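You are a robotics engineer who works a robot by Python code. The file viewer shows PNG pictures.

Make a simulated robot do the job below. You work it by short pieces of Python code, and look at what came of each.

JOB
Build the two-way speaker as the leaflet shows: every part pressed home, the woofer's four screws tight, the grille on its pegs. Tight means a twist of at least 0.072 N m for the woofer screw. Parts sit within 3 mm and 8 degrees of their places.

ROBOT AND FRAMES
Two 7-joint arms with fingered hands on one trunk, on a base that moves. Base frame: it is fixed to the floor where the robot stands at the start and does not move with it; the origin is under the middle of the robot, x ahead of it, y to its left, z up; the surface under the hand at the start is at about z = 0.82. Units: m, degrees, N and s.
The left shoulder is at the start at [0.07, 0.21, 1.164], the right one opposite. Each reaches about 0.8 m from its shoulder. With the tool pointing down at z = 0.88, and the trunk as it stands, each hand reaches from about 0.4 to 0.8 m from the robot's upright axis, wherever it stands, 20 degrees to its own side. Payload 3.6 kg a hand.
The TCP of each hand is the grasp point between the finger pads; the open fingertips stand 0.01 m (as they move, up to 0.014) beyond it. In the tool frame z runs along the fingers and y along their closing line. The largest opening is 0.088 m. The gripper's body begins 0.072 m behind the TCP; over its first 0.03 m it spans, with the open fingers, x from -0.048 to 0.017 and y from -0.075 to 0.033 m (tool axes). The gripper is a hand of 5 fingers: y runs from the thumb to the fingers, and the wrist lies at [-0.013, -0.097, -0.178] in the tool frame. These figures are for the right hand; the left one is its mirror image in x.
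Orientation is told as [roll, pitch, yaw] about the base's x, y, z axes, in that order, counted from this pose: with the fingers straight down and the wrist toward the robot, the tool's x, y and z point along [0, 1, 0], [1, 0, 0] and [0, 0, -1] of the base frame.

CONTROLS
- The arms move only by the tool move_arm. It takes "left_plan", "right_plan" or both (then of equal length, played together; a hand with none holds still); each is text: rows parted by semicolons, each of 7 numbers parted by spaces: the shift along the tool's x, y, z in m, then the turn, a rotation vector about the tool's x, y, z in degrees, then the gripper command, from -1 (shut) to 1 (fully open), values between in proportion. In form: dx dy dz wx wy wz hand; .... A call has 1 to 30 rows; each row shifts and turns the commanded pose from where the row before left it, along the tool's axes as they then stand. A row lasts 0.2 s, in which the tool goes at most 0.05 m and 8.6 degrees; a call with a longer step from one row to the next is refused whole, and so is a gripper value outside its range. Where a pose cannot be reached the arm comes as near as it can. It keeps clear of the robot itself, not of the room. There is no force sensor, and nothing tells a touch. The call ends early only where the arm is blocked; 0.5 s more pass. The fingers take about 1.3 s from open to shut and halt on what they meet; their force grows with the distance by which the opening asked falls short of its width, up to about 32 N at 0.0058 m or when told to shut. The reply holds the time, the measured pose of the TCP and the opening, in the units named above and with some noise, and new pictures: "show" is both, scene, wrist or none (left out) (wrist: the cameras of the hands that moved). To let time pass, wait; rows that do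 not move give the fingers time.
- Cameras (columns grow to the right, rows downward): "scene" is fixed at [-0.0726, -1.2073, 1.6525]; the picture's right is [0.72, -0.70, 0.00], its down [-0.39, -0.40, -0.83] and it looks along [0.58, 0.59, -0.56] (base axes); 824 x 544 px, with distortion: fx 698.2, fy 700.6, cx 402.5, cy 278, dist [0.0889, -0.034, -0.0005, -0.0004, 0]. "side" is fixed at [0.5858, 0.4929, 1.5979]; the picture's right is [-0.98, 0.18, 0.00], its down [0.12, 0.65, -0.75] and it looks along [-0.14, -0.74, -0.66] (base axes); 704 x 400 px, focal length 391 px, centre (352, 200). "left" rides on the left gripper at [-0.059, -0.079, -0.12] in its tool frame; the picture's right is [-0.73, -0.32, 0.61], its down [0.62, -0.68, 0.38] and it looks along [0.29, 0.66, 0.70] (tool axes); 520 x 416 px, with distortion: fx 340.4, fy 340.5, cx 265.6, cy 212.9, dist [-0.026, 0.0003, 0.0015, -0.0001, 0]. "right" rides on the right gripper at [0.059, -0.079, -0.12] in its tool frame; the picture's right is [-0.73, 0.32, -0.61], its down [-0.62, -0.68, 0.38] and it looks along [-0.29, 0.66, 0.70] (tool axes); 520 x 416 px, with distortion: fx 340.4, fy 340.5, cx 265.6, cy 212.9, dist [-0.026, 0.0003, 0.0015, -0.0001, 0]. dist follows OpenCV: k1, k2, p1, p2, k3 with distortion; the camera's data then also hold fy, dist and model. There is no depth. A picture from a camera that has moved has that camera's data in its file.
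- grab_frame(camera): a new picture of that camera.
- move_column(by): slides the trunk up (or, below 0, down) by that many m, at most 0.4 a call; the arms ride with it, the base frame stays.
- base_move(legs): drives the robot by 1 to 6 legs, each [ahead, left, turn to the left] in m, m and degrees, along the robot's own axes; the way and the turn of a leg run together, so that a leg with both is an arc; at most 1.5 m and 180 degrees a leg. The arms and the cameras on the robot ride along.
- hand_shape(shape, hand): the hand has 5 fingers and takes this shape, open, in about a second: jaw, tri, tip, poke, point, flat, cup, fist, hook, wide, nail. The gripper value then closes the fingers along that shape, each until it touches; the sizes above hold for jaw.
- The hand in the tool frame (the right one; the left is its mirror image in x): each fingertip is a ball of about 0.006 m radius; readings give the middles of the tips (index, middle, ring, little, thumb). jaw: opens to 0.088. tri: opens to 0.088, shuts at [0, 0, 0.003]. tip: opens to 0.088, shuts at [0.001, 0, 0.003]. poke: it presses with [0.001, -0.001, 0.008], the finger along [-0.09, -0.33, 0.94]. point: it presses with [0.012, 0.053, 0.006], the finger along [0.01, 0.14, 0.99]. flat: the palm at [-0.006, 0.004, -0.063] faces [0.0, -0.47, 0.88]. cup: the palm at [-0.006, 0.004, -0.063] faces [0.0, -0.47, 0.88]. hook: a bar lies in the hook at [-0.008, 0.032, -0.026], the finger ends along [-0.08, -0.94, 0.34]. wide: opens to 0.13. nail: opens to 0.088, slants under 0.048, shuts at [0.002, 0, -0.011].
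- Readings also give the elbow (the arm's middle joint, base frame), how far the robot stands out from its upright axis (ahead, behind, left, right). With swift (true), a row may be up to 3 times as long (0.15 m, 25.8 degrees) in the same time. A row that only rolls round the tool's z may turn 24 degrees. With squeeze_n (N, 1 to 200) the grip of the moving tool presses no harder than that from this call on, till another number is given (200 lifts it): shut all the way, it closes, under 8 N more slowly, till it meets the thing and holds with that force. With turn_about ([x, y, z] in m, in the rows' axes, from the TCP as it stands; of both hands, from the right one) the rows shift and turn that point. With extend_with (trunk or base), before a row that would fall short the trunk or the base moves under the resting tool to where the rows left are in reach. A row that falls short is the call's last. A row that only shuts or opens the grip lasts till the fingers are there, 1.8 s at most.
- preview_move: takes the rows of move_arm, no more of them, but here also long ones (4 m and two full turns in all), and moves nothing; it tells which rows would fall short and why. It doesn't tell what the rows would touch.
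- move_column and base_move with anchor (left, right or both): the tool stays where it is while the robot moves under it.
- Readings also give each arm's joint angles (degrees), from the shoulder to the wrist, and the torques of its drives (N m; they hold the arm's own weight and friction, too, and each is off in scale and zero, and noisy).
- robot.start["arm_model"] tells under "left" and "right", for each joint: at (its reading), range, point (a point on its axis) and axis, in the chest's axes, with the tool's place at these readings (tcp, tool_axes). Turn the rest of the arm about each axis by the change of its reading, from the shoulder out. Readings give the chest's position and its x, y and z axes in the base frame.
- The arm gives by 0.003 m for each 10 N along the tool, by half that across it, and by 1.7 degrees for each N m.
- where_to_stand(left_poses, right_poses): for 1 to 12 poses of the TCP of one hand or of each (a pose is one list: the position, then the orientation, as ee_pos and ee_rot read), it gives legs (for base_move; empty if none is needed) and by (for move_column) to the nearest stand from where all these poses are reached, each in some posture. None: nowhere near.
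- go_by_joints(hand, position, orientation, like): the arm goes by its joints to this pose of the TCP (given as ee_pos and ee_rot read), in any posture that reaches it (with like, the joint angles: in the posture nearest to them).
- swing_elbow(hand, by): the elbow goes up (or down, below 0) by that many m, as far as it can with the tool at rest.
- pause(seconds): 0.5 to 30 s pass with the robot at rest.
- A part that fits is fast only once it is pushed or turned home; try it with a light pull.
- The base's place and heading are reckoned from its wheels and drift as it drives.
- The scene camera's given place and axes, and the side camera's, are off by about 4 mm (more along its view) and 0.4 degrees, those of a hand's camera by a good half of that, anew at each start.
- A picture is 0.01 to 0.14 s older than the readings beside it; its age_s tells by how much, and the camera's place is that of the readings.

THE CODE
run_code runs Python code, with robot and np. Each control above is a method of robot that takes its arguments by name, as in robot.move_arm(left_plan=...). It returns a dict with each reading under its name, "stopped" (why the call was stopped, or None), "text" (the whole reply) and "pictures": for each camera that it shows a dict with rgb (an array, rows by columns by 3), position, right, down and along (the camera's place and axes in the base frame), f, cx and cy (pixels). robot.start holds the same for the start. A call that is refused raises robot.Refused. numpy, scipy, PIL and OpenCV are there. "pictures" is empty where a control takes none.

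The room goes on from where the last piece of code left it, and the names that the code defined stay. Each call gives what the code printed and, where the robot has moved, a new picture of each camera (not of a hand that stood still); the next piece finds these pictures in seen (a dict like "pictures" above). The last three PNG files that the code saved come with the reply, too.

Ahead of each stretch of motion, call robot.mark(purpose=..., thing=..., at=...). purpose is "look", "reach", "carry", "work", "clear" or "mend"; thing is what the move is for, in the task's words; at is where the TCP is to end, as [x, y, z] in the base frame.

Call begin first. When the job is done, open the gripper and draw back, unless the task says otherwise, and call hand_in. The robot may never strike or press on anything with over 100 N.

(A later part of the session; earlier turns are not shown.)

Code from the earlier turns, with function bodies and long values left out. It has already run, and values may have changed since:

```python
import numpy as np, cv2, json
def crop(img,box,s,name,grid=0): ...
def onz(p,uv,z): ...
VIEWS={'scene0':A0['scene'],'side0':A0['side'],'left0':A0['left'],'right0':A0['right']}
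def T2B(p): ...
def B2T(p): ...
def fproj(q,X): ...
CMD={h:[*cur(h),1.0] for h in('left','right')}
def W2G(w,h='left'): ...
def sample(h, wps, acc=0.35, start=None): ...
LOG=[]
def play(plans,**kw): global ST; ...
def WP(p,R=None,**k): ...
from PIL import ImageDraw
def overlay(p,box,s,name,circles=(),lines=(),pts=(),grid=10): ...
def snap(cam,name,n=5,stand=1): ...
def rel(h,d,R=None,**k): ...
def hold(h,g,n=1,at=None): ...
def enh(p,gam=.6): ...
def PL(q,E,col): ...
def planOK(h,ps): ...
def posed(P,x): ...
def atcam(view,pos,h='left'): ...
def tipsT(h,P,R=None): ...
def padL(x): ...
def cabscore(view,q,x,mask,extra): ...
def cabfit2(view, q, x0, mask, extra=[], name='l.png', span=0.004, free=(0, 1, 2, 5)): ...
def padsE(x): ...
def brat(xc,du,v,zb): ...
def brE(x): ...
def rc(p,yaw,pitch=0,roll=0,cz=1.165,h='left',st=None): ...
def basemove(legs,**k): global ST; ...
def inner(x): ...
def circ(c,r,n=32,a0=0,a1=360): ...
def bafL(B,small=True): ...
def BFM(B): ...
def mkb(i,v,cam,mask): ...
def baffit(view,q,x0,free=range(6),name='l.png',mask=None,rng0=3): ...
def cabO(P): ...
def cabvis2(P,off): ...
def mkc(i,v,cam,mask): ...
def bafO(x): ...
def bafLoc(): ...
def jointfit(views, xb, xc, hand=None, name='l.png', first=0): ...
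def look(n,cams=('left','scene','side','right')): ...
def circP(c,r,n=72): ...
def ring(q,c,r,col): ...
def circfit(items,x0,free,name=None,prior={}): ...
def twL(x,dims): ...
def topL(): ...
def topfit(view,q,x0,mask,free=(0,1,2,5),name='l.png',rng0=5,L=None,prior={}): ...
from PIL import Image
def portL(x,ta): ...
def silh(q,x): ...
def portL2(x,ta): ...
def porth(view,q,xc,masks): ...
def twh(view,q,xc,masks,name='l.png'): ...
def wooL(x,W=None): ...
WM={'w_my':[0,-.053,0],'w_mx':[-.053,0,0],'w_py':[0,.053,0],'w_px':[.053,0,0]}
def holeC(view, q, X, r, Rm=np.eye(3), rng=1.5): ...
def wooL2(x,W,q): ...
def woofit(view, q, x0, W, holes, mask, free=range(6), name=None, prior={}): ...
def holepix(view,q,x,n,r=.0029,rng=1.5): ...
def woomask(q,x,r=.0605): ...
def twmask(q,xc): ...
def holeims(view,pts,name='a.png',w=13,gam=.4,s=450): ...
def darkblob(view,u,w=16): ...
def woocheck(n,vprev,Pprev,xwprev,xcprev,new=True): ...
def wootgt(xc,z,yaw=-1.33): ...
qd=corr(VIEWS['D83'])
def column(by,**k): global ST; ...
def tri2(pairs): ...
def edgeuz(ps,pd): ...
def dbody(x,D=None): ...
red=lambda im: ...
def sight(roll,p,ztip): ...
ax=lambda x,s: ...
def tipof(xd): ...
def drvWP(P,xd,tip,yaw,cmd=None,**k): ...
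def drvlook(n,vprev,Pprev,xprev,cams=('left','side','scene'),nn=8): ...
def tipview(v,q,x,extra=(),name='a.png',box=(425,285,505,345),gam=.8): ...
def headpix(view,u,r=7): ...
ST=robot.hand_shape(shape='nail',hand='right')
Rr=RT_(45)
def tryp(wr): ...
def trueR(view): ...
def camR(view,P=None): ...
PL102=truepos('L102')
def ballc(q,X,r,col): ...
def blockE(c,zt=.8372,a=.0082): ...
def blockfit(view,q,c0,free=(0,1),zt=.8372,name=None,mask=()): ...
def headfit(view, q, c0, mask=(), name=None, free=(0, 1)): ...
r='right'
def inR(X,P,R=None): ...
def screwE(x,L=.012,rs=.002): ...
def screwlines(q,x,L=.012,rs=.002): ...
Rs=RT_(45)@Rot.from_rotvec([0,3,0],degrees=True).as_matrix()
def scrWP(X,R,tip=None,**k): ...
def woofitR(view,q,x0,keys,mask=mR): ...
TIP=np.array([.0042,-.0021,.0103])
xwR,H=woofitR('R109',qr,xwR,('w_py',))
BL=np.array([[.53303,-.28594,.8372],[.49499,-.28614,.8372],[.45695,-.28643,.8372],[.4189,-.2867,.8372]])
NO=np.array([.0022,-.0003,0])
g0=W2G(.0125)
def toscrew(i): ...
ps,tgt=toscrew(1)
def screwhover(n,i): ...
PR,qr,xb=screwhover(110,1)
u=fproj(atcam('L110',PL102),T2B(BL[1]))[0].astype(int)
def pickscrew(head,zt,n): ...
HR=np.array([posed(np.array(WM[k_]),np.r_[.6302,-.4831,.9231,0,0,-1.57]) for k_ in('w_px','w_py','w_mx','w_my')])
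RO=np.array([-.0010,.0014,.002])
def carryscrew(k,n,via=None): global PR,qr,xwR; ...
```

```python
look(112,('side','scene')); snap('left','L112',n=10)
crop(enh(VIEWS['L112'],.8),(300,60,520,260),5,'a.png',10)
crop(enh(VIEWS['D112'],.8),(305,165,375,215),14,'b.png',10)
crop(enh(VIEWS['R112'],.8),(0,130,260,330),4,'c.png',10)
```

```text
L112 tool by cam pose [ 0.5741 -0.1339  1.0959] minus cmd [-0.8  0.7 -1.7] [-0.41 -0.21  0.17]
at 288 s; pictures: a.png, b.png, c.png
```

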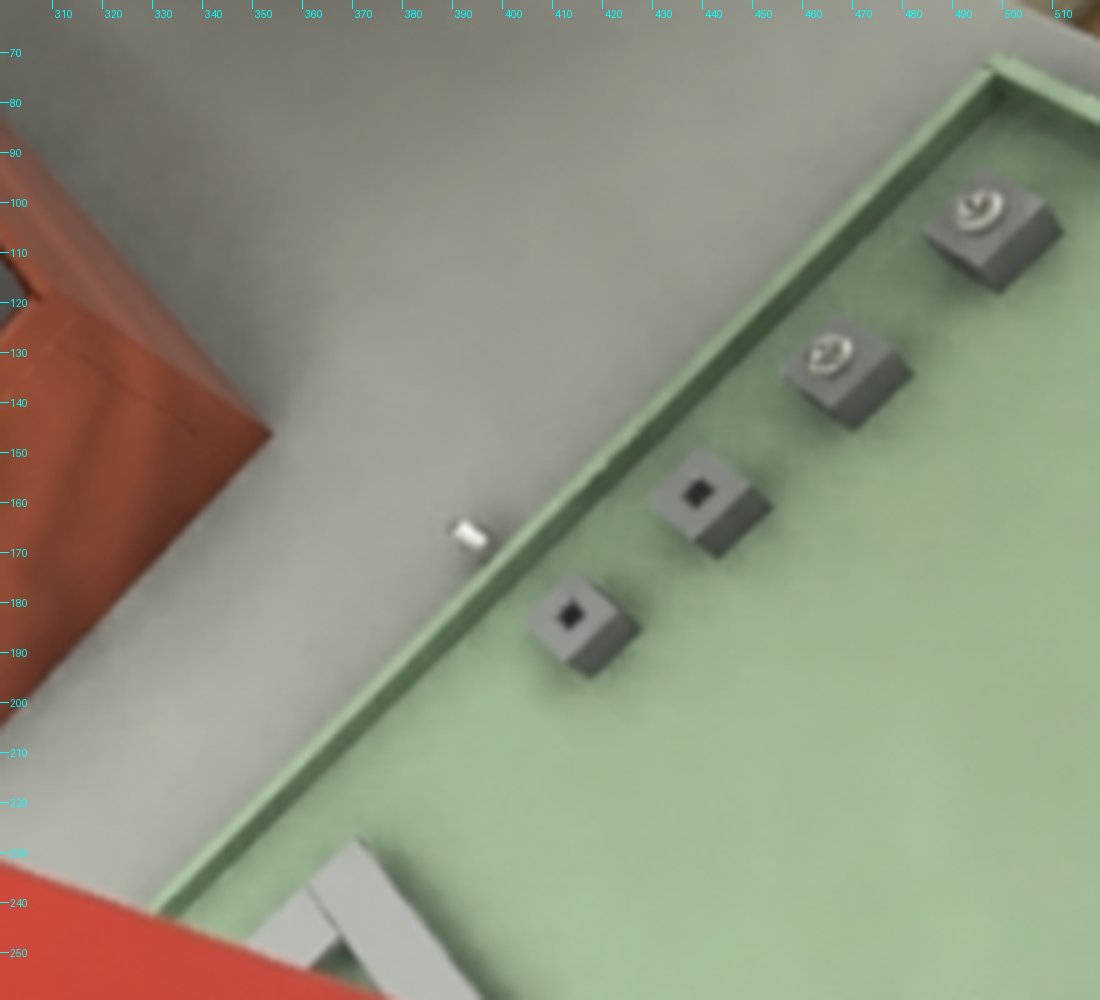

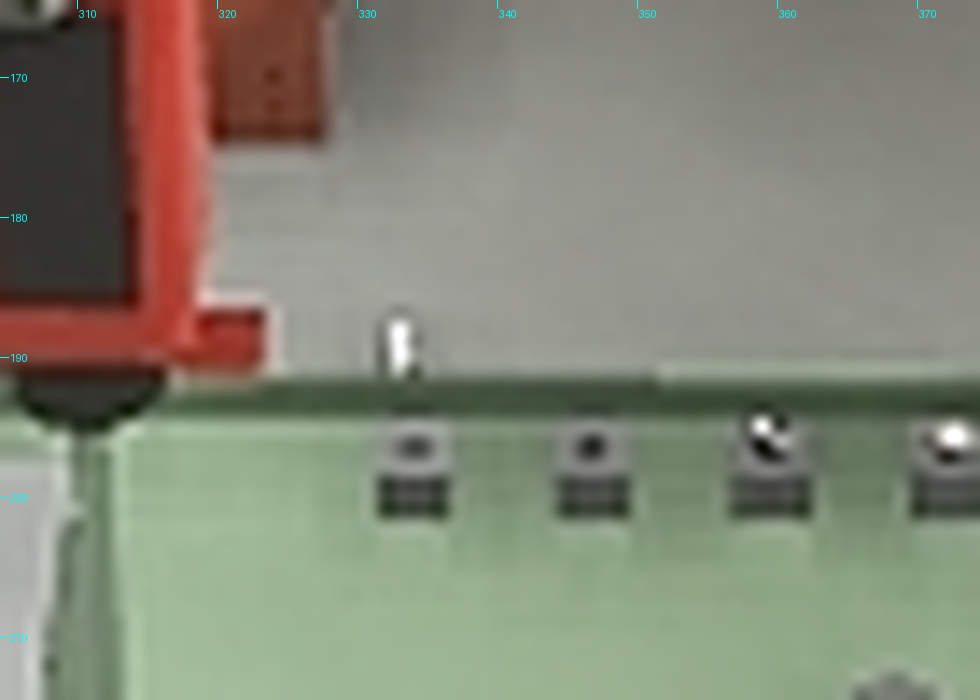

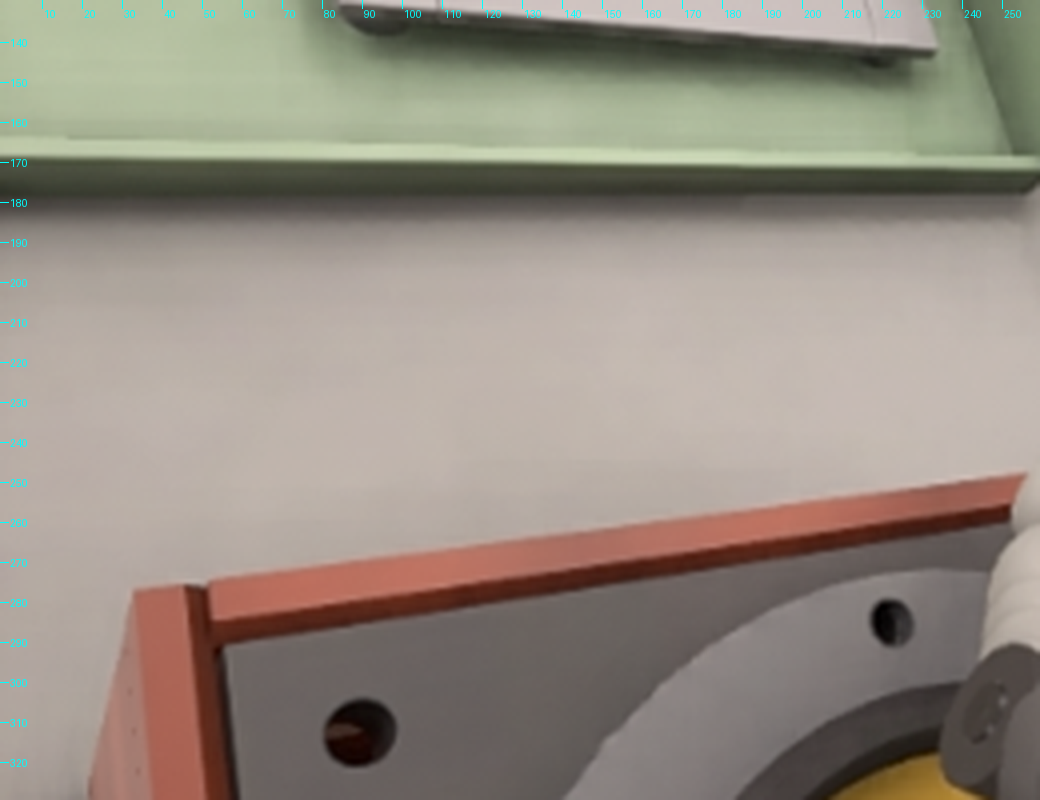

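```python
look(113)
crop(VIEWS['S113'],(0,0,824,544),1.8,'a.png'); crop(VIEWS['D113'],(0,0,704,400),2.1,'b.png'); crop(enh(VIEWS['L113'],.8),(0,0,520,416),2.6,'c.png')
```

```text
L113 tool by cam pose [ 0.5741 -0.1339  1.0959] minus cmd [-0.8  0.7 -1.7] [-0.41 -0.21  0.17]
R113 tool by cam pose [ 0.6363 -0.4312  0.9421] minus cmd [-1.1  2.1  1. ] [-0.16  0.12  0.1 ]
at 288 s; pictures: a.png, b.png, c.png
```

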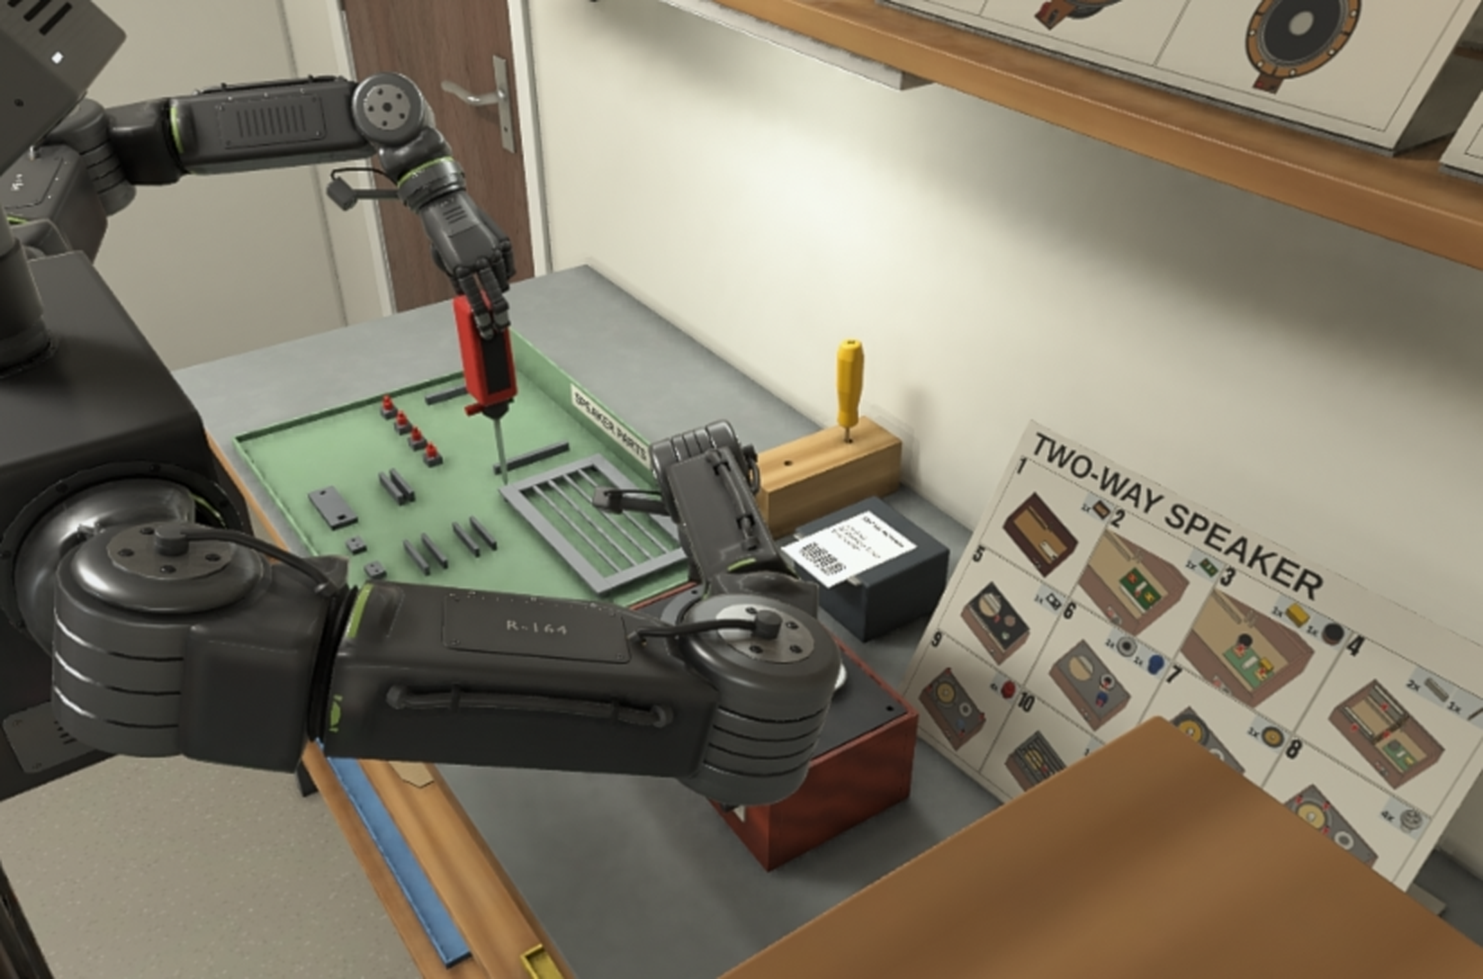

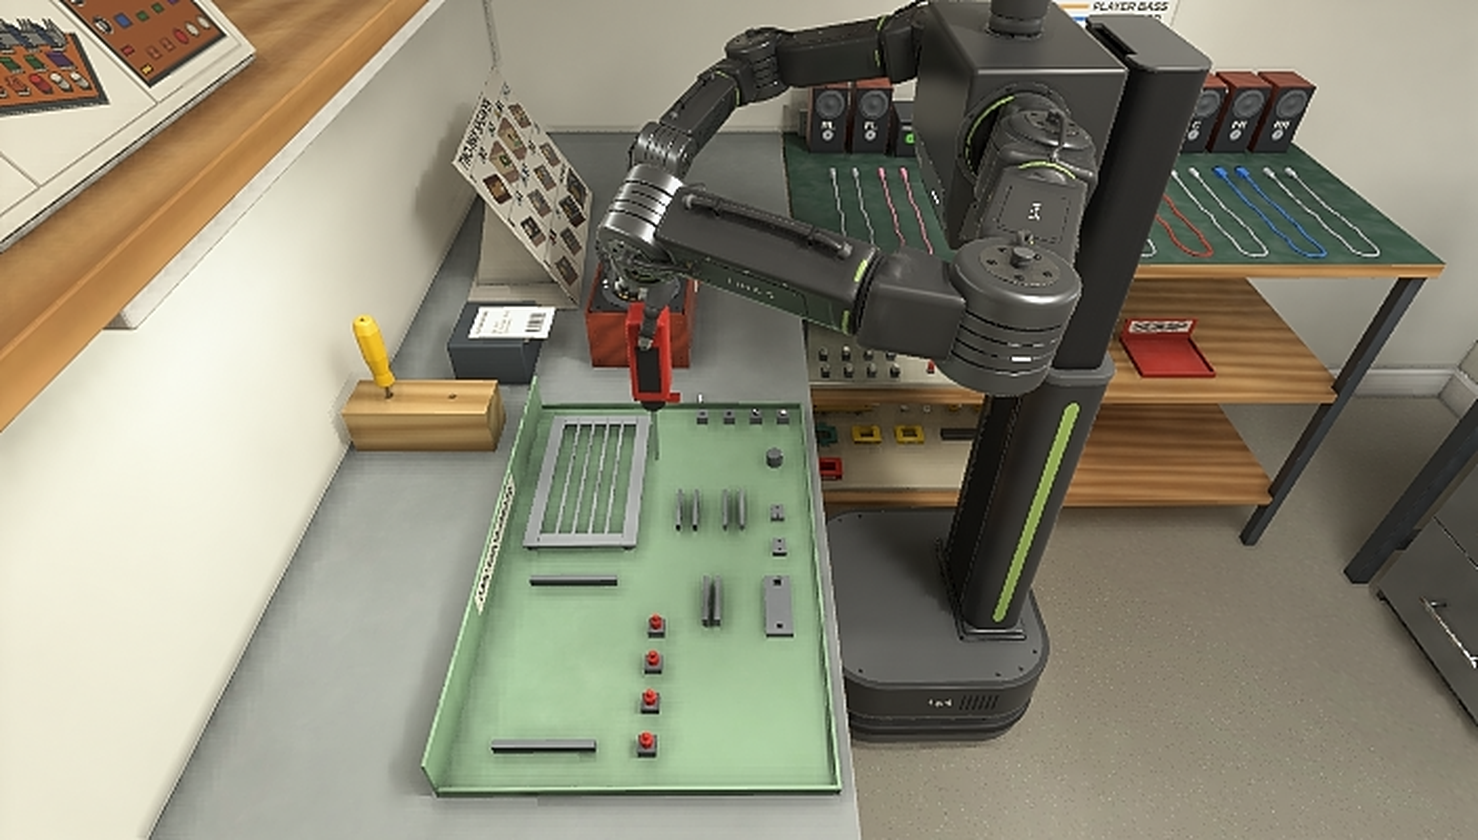

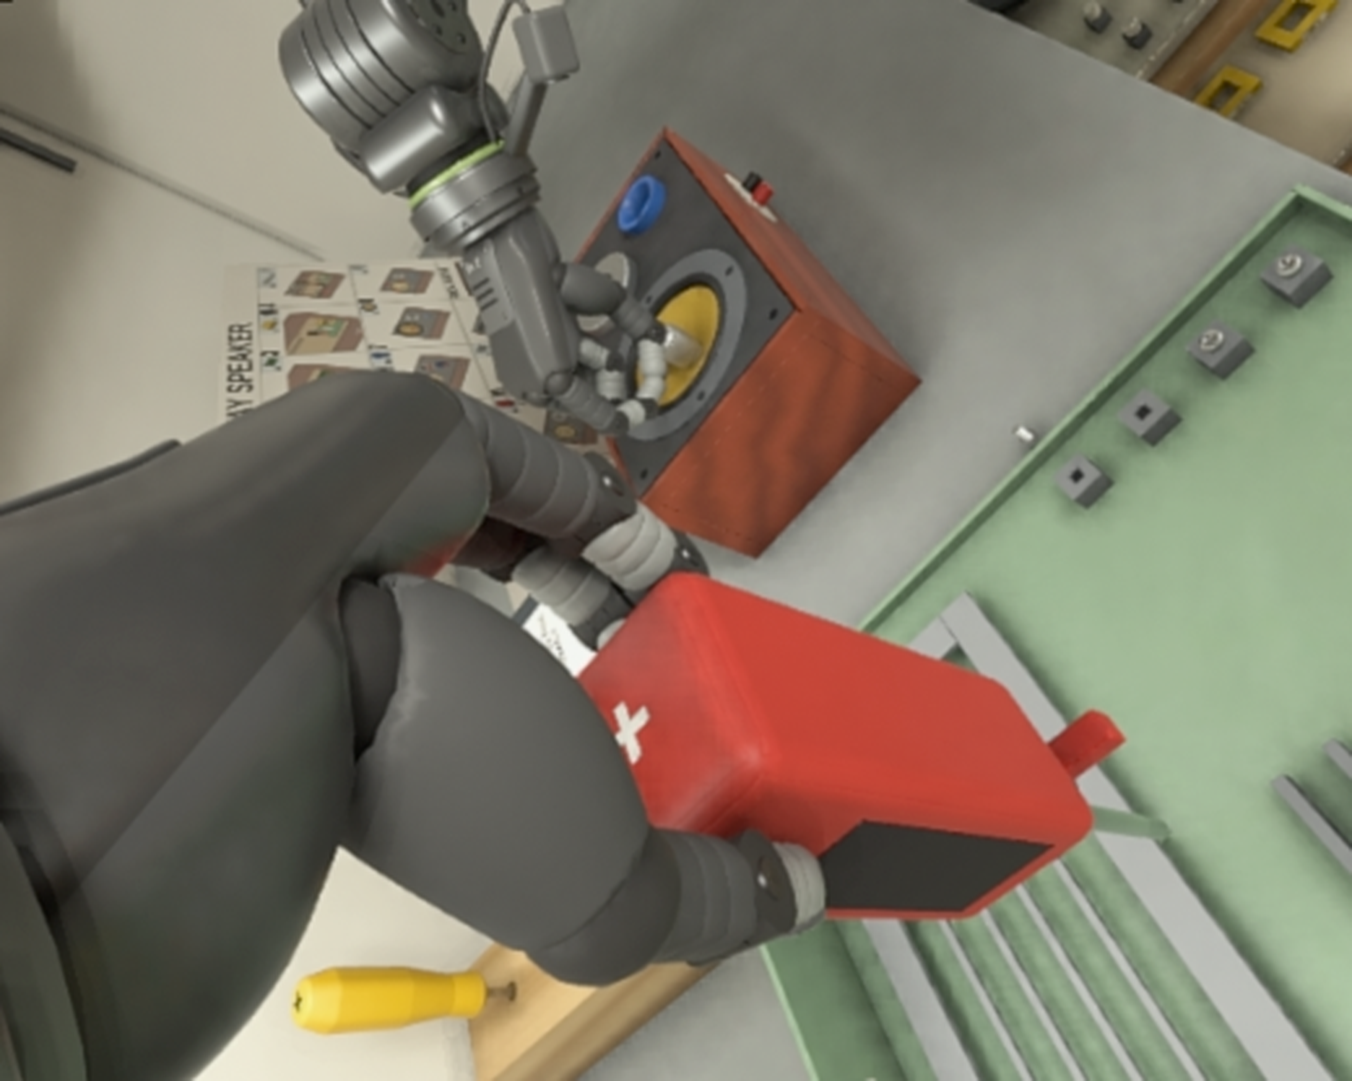

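```python
snap('left','L113',n=16); snap('side','D113',n=16)
crop(enh(VIEWS['L113'],.9),(375,148,435,200),20,'a.png',5); crop(VIEWS['D113'],(318,176,385,208),20,'b.png',5); crop(enh(VIEWS['R113'],.7),(0,0,520,416),2.6,'c.png')
```

```text
L113 tool by cam pose [ 0.5741 -0.1339  1.0959] minus cmd [-0.8  0.7 -1.7] [-0.41 -0.21  0.17]
at 288 s; pictures: a.png, b.png, c.png
```

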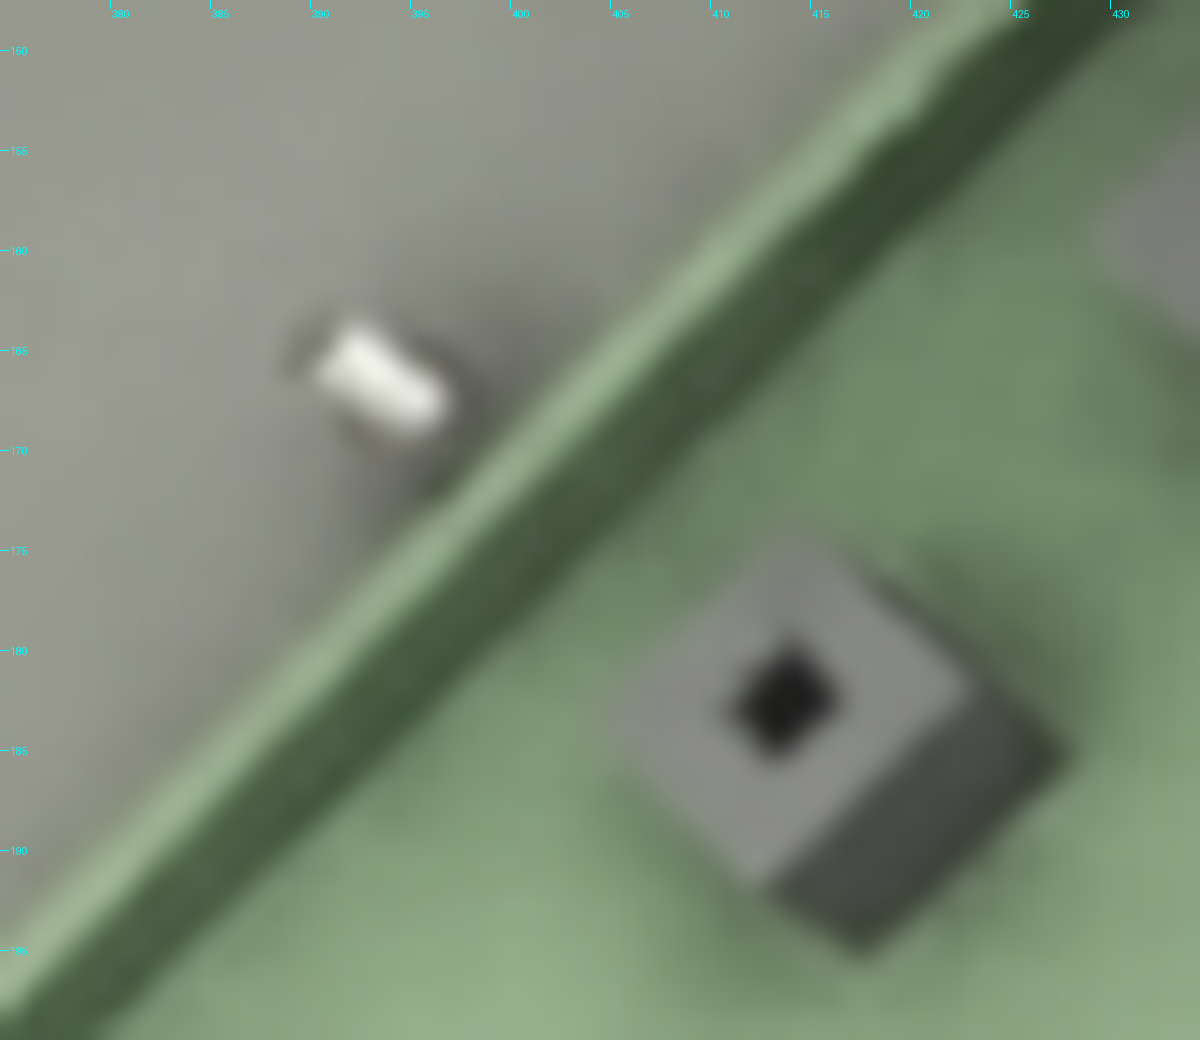

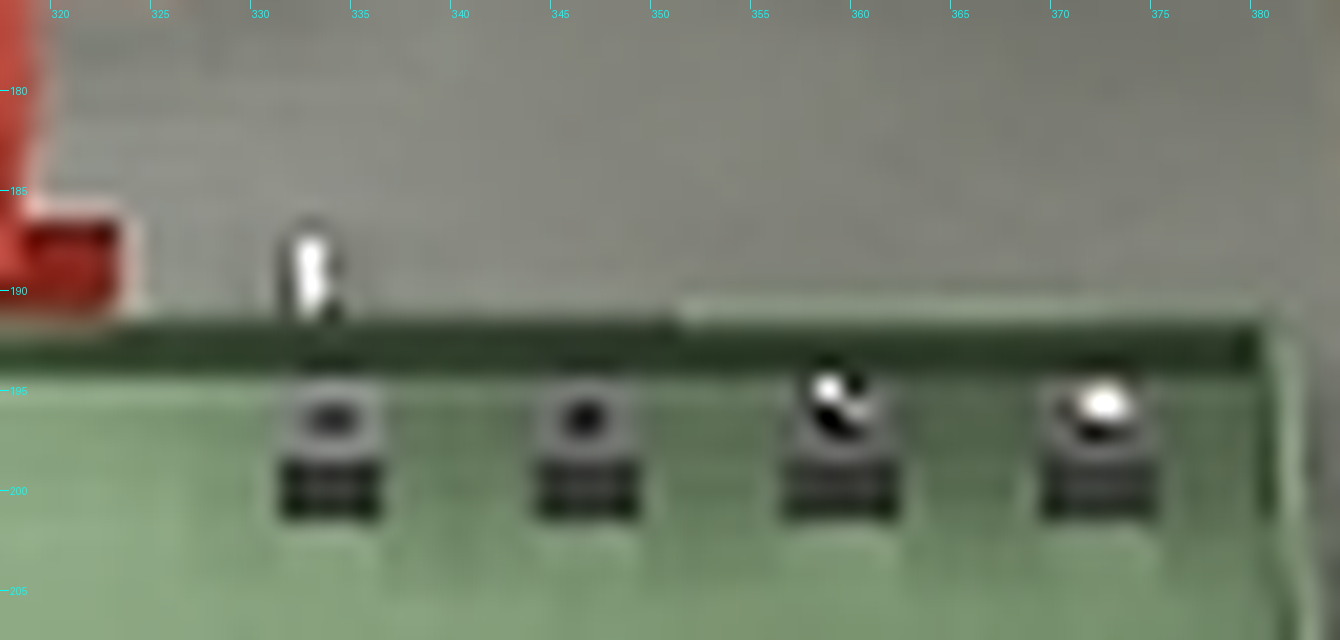

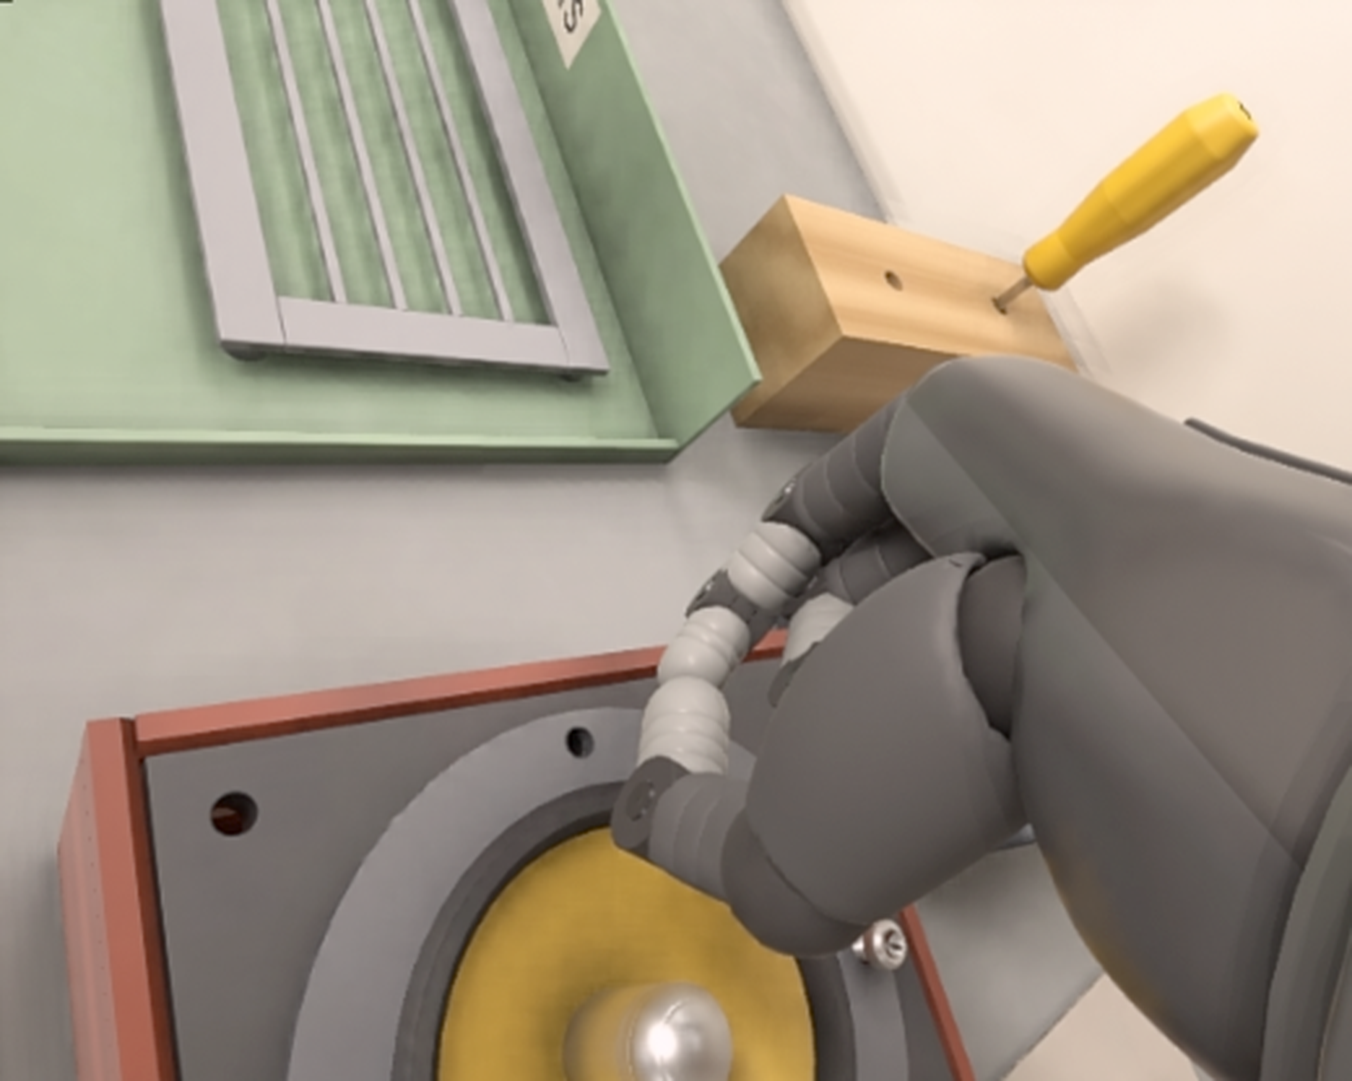

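```python
ks=[k for k in VIEWS if k[0]=='R' and k[1:4].isdigit() and int(k[1:4])>=103]
print(ks)
for k in ks: print(k,VIEWS[k]['t'],VIEWS[k]['tips'][0],VIEWS[k]['tips'][4],np.round(B2T(VIEWS[k]['cmd'][0]),4),round(VIEWS[k]['cmd'][2],3) if len(VIEWS[k]['cmd'])>2 else '')
for l in LOG[-18:]: print(l['time_s'],l['right_width'],l['right_fingertips'][0],l['right_fingertips'][4],np.round(B2T(np.array(l['right_ee_pos'])),4))
ims=[]
for k in ks[:12]:
    im=Image.fromarray(enh(VIEWS[k],.7)[235:315,210:290]).resize((480,480),Image.LANCZOS); ImageDraw.Draw(im).text((5,5),k,fill=(255,255,0)); ims.append(np.array(im))
while len(ims)%4: ims.append(np.zeros_like(ims[0]))
Image.fromarray(np.vstack([np.hstack(ims[i:i+4]) for i in range(0,len(ims),4)])).save('a.png')
```

```text
['R103', 'R104', 'R105', 'R106', 'R107', 'R108', 'R109', 'R110', 'R111c', 'R111', 'R112', 'R113']
R103 None [0.002, 0.0125, -0.0105] [0.0021, -0.0129, -0.0103] [ 0.537  -0.2874  0.838 ] 
R104 None [0.0022, 0.0119, -0.0109] [0.0013, -0.0128, -0.0123] [ 0.537  -0.2874  0.8297] 
R105 None [0.003, 0.0068, -0.0106] [0.0014, -0.0117, -0.0124] [ 0.537  -0.2874  0.8297] 
R106 None [0.003, 0.0065, -0.0113] [0.0013, -0.0107, -0.0124] [ 0.5374 -0.287   0.8577] 
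R107 None [0.003, 0.005, -0.0092] [0.0004, -0.0108, -0.0111] [ 0.6869 -0.487   0.942 ] 
R108 None [0.003, 0.005, -0.0092] [0.0004, -0.0108, -0.0111] [ 0.689  -0.4878  0.9327] 
R109 None [0.0039, 0.0022, -0.011] [0.0023, -0.0077, -0.0112] [ 0.6888 -0.488   0.9262] 
R110 None [0.0023, 0.0122, -0.0101] [0.0024, -0.0134, -0.0113] [ 0.4986 -0.2887  0.8402] 
R111c None [0.0029, 0.0074, -0.01] [0.0015, -0.0118, -0.0108] [ 0.4985 -0.2876  0.831 ] 
R111 None [0.003, 0.0064, -0.0109] [0.0021, -0.0096, -0.0125] [ 0.4988 -0.2873  0.855 ] 
R112 None [0.0026, 0.0037, -0.0104] [0.0015, -0.0069, -0.0122] [ 0.6375 -0.4334  0.9412] 
R113 None [0.0026, 0.0037, -0.0104] [0.0015, -0.0069, -0.0122] [ 0.6375 -0.4334  0.9412] 
250.3 0.0878 [0.0047, 0.0492, 0.0017] [0.0, -0.05, 0.0009] [ 0.517  -0.8276  1.2387]
252.3 0.0878 [0.0047, 0.0492, 0.0017] [0.0, -0.05, 0.0009] [ 0.5172 -0.8276  1.2387]
256.8 0.0878 [0.0047, 0.0492, 0.0017] [0.0, -0.05, 0.0009] [ 0.5166 -0.8261  1.238 ]
257.8 0.0878 [0.0047, 0.0492, 0.0017] [0.0, -0.05, 0.0009] [ 0.5167 -0.8261  1.238 ]
259.0 0.0878 [0.0047, 0.0492, 0.0017] [0.0, -0.05, 0.0009] [ 0.516  -0.8277  1.2387]
262.6 0.0878 [0.0047, 0.0492, 0.0017] [0.0, -0.05, 0.0009] [ 0.5158 -0.8274  1.2375]
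269.4 0.0153 [0.0013, 0.0136, -0.0097] [0.0015, -0.0144, -0.0125] [ 0.5309 -0.2846  0.8701]
270.7 0.0115 [0.002, 0.0125, -0.0105] [0.0021, -0.0129, -0.0103] [ 0.5348 -0.286   0.84  ]
271.7 0.0126 [0.0022, 0.0119, -0.0109] [0.0013, -0.0128, -0.0123] [ 0.5349 -0.2877  0.8323]
272.5 0.0065 [0.003, 0.0068, -0.0106] [0.0014, -0.0117, -0.0124] [ 0.5349 -0.2852  0.8336]
274.3 0.0039 [0.003, 0.0065, -0.0113] [0.0013, -0.0107, -0.0124] [ 0.5343 -0.2858  0.8589]
277.5 0.0008 [0.003, 0.005, -0.0092] [0.0004, -0.0108, -0.0111] [ 0.6854 -0.4858  0.9443]
278.3 0.0008 [0.003, 0.005, -0.0092] [0.0004, -0.0108, -0.0111] [ 0.6877 -0.4868  0.9347]
279.4 0.0 [0.0039, 0.0022, -0.011] [0.0023, -0.0077, -0.0112] [ 0.6883 -0.4862  0.9282]
283.1 0.0125 [0.0023, 0.0122, -0.0101] [0.0024, -0.0134, -0.0113] [ 0.4963 -0.2875  0.8413]
284.8 0.0058 [0.0029, 0.0074, -0.01] [0.0015, -0.0118, -0.0108] [ 0.4968 -0.2865  0.8333]
286.1 0.0043 [0.003, 0.0064, -0.0109] [0.0021, -0.0096, -0.0125] [ 0.4969 -0.2862  0.8566]
288.5 0.0 [0.0026, 0.0037, -0.0104] [0.0015, -0.0069, -0.0122] [ 0.636  -0.4315  0.9436]
at 288 s; pictures: a.png
```

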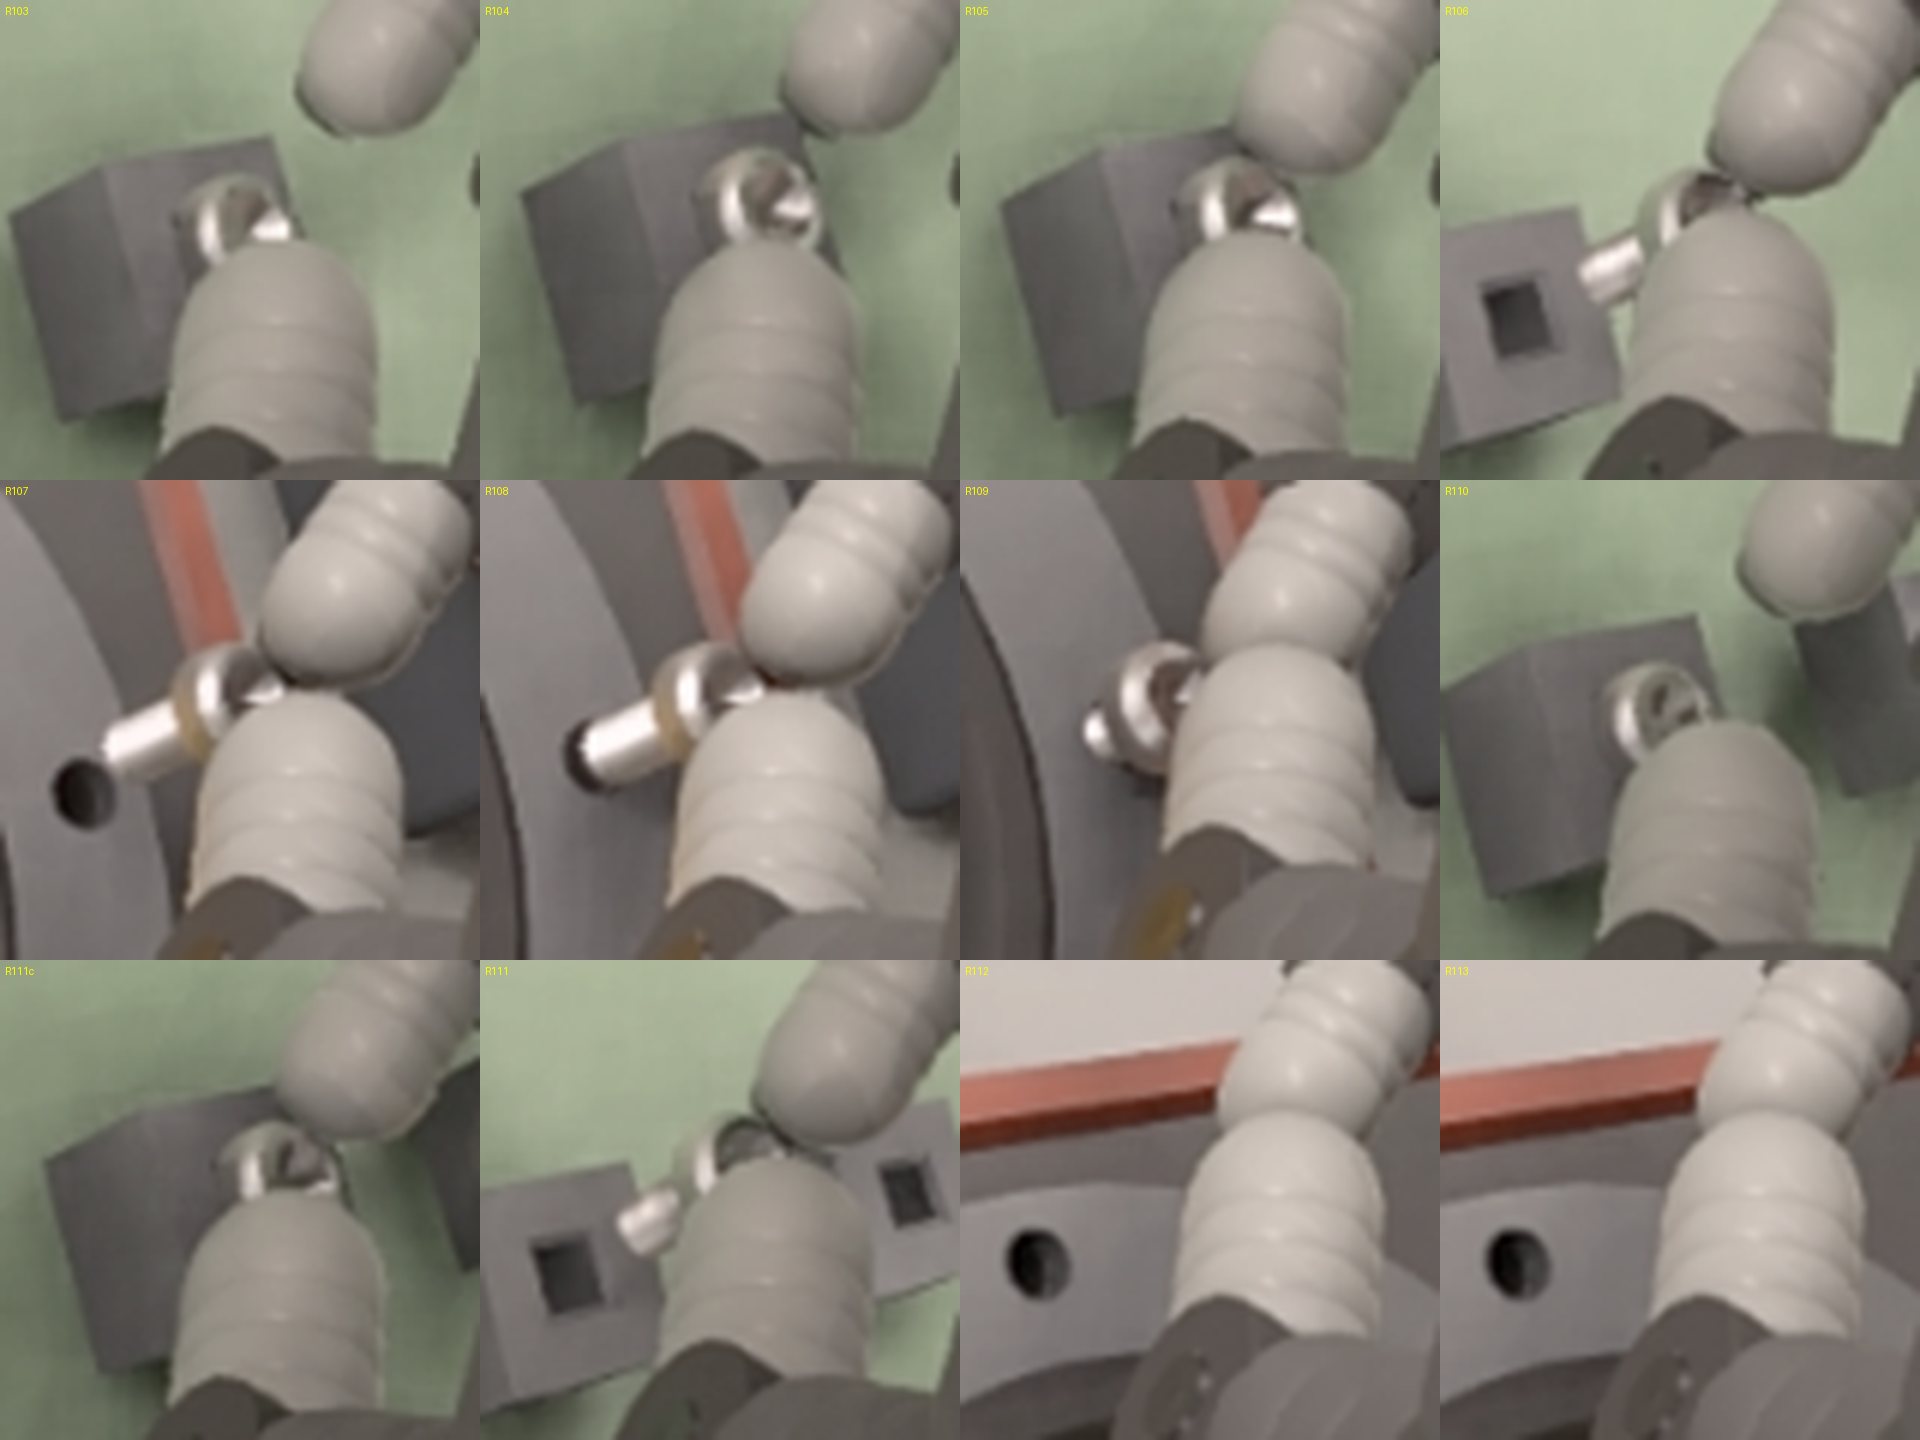

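```python
print([ (k) for k in VIEWS if k[0]=='L'])
for nm,uv in(('r1',(327.5,242)),('r2',(350,242)),('r3',(339,286)),('b1',(370,243)),('b2',(371,259)),('post',(368.5,215.5))):
    print(nm,B2T(onz(qd,uv,.838)))
def bestviews(X,k=8,cam='L'):
    out=[]
    for n,p in VIEWS.items():
        if n[0]!=cam or 'position' not in p: continue
        XB=T2B(np.array(X)); d=XB-p['position']; z=d@p['along']
        if z<.03: continue
        u=fproj(p,XB)[0]
        if 15<u[0]<505 and 15<u[1]<400: out.append((round(np.linalg.norm(d),3),n,np.round(u).astype(int).tolist()))
    return sorted(out)[:k]
for nm,uv in(('r1',(327.5,242)),('r2',(350,242)),('r3',(339,286))):
    print(nm,bestviews(B2T(onz(qd,uv,.838)),14))
```

```text
['L2', 'L2b', 'L3', 'L4', 'L5', 'L6', 'L7', 'L8', 'L9', 'L10', 'L11', 'L12', 'L13', 'L14', 'L15', 'L16', 'L17', 'L18', 'L19', 'L20', 'L21', 'L22', 'L23', 'L24', 'L25', 'L26', 'L27', 'L28', 'L29', 'L30', 'L31', 'L32', 'L33', 'L34', 'L35', 'L36', 'L37', 'L38', 'L39', 'L40', 'L41', 'L42', 'L43', 'L44', 'L45', 'L46', 'L47', 'L48', 'L49', 'L50', 'L51', 'L52', 'L53', 'L54', 'L55', 'L56', 'L57', 'L58', 'L59', 'L60', 'L61', 'L62', 'L63', 'L64', 'L65', 'L66', 'L67', 'L68', 'L69', 'L70', 'L71', 'L72', 'L73', 'L74', 'L75', 'L76', 'L77', 'L78', 'L79', 'L80', 'L81', 'L82', 'L83', 'L84', 'L85', 'L86', 'L87', 'L88', 'L89', 'L90', 'L91', 'L92', 'L93', 'L94', 'L95', 'L96', 'L97', 'L98', 'L99', 'L100', 'L101', 'L102', 'L103', 'L105', 'L106', 'L107', 'L108', 'L109', 'L110', 'L111', 'L112', 'L113']
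r1 [ 0.5422 -0.1071  0.838 ]
r2 [ 0.4833 -0.107   0.838 ]
r3 [0.5092 0.0323 0.838 ]
b1 [ 0.431  -0.1034  0.838 ]
b2 [ 0.4306 -0.0495  0.838 ]
post [ 0.4312 -0.2072  0.838 ]
r1 [(np.float64(0.191), 'L43', [315, 305]), (np.float64(0.211), 'L50', [502, 94]), (np.float64(0.222), 'L33', [287, 238]), (np.float64(0.227), 'L26', [286, 87]), (np.float64(0.236), 'L18', [222, 151]), (np.float64(0.236), 'L19', [222, 152]), (np.float64(0.236), 'L32', [305, 253]), (np.float64(0.24), 'L25', [301, 109]), (np.float64(0.251), 'L3', [410, 22]), (np.float64(0.268), 'L17', [255, 191]), (np.float64(0.268), 'L6', [426, 50]), (np.float64(0.287), 'L2', [431, 89]), (np.float64(0.287), 'L2b', [431, 89])]
r2 [(np.float64(0.181), 'L26', [327, 138]), (np.float64(0.187), 'L33', [318, 314]), (np.float64(0.192), 'L18', [247, 210]), (np.float64(0.192), 'L19', [247, 211]), (np.float64(0.196), 'L25', [342, 160]), (np.float64(0.198), 'L4', [475, 17]), (np.float64(0.204), 'L32', [338, 328]), (np.float64(0.212), 'L3', [481, 59]), (np.float64(0.23), 'L17', [282, 247]), (np.float64(0.232), 'L6', [494, 90]), (np.float64(0.253), 'L2', [493, 131]), (np.float64(0.253), 'L2b', [493, 131])]
r3 [(np.float64(0.193), 'L50', [315, 306]), (np.float64(0.202), 'L5', [232, 179]), (np.float64(0.209), 'L4', [240, 181]), (np.float64(0.21), 'L49', [335, 315]), (np.float64(0.21), 'L84', [467, 81]), (np.float64(0.224), 'L3', [262, 201]), (np.float64(0.23), 'L85', [478, 112]), (np.float64(0.241), 'L6', [287, 215]), (np.float64(0.242), 'L83', [482, 138]), (np.float64(0.246), 'L26', [151, 257]), (np.float64(0.259), 'L25', [173, 267]), (np.float64(0.265), 'L2', [304, 237]), (np.float64(0.265), 'L2b', [304, 237]), (np.float64(0.27), 'L18', [65, 295])]
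at 288 s; pictures: none, as the robot has not moved
```

```python
crop(enh(VIEWS['L50'],.8),(255,250,385,365),9,'a.png',10)
crop(enh(VIEWS['L83'],.8),(425,90,520,190),10,'b.png',10)
crop(enh(VIEWS['L43'],.8),(240,230,400,416),6,'c.png',10)
```

```text
at 288 s; pictures: a.png, b.png, c.png
```

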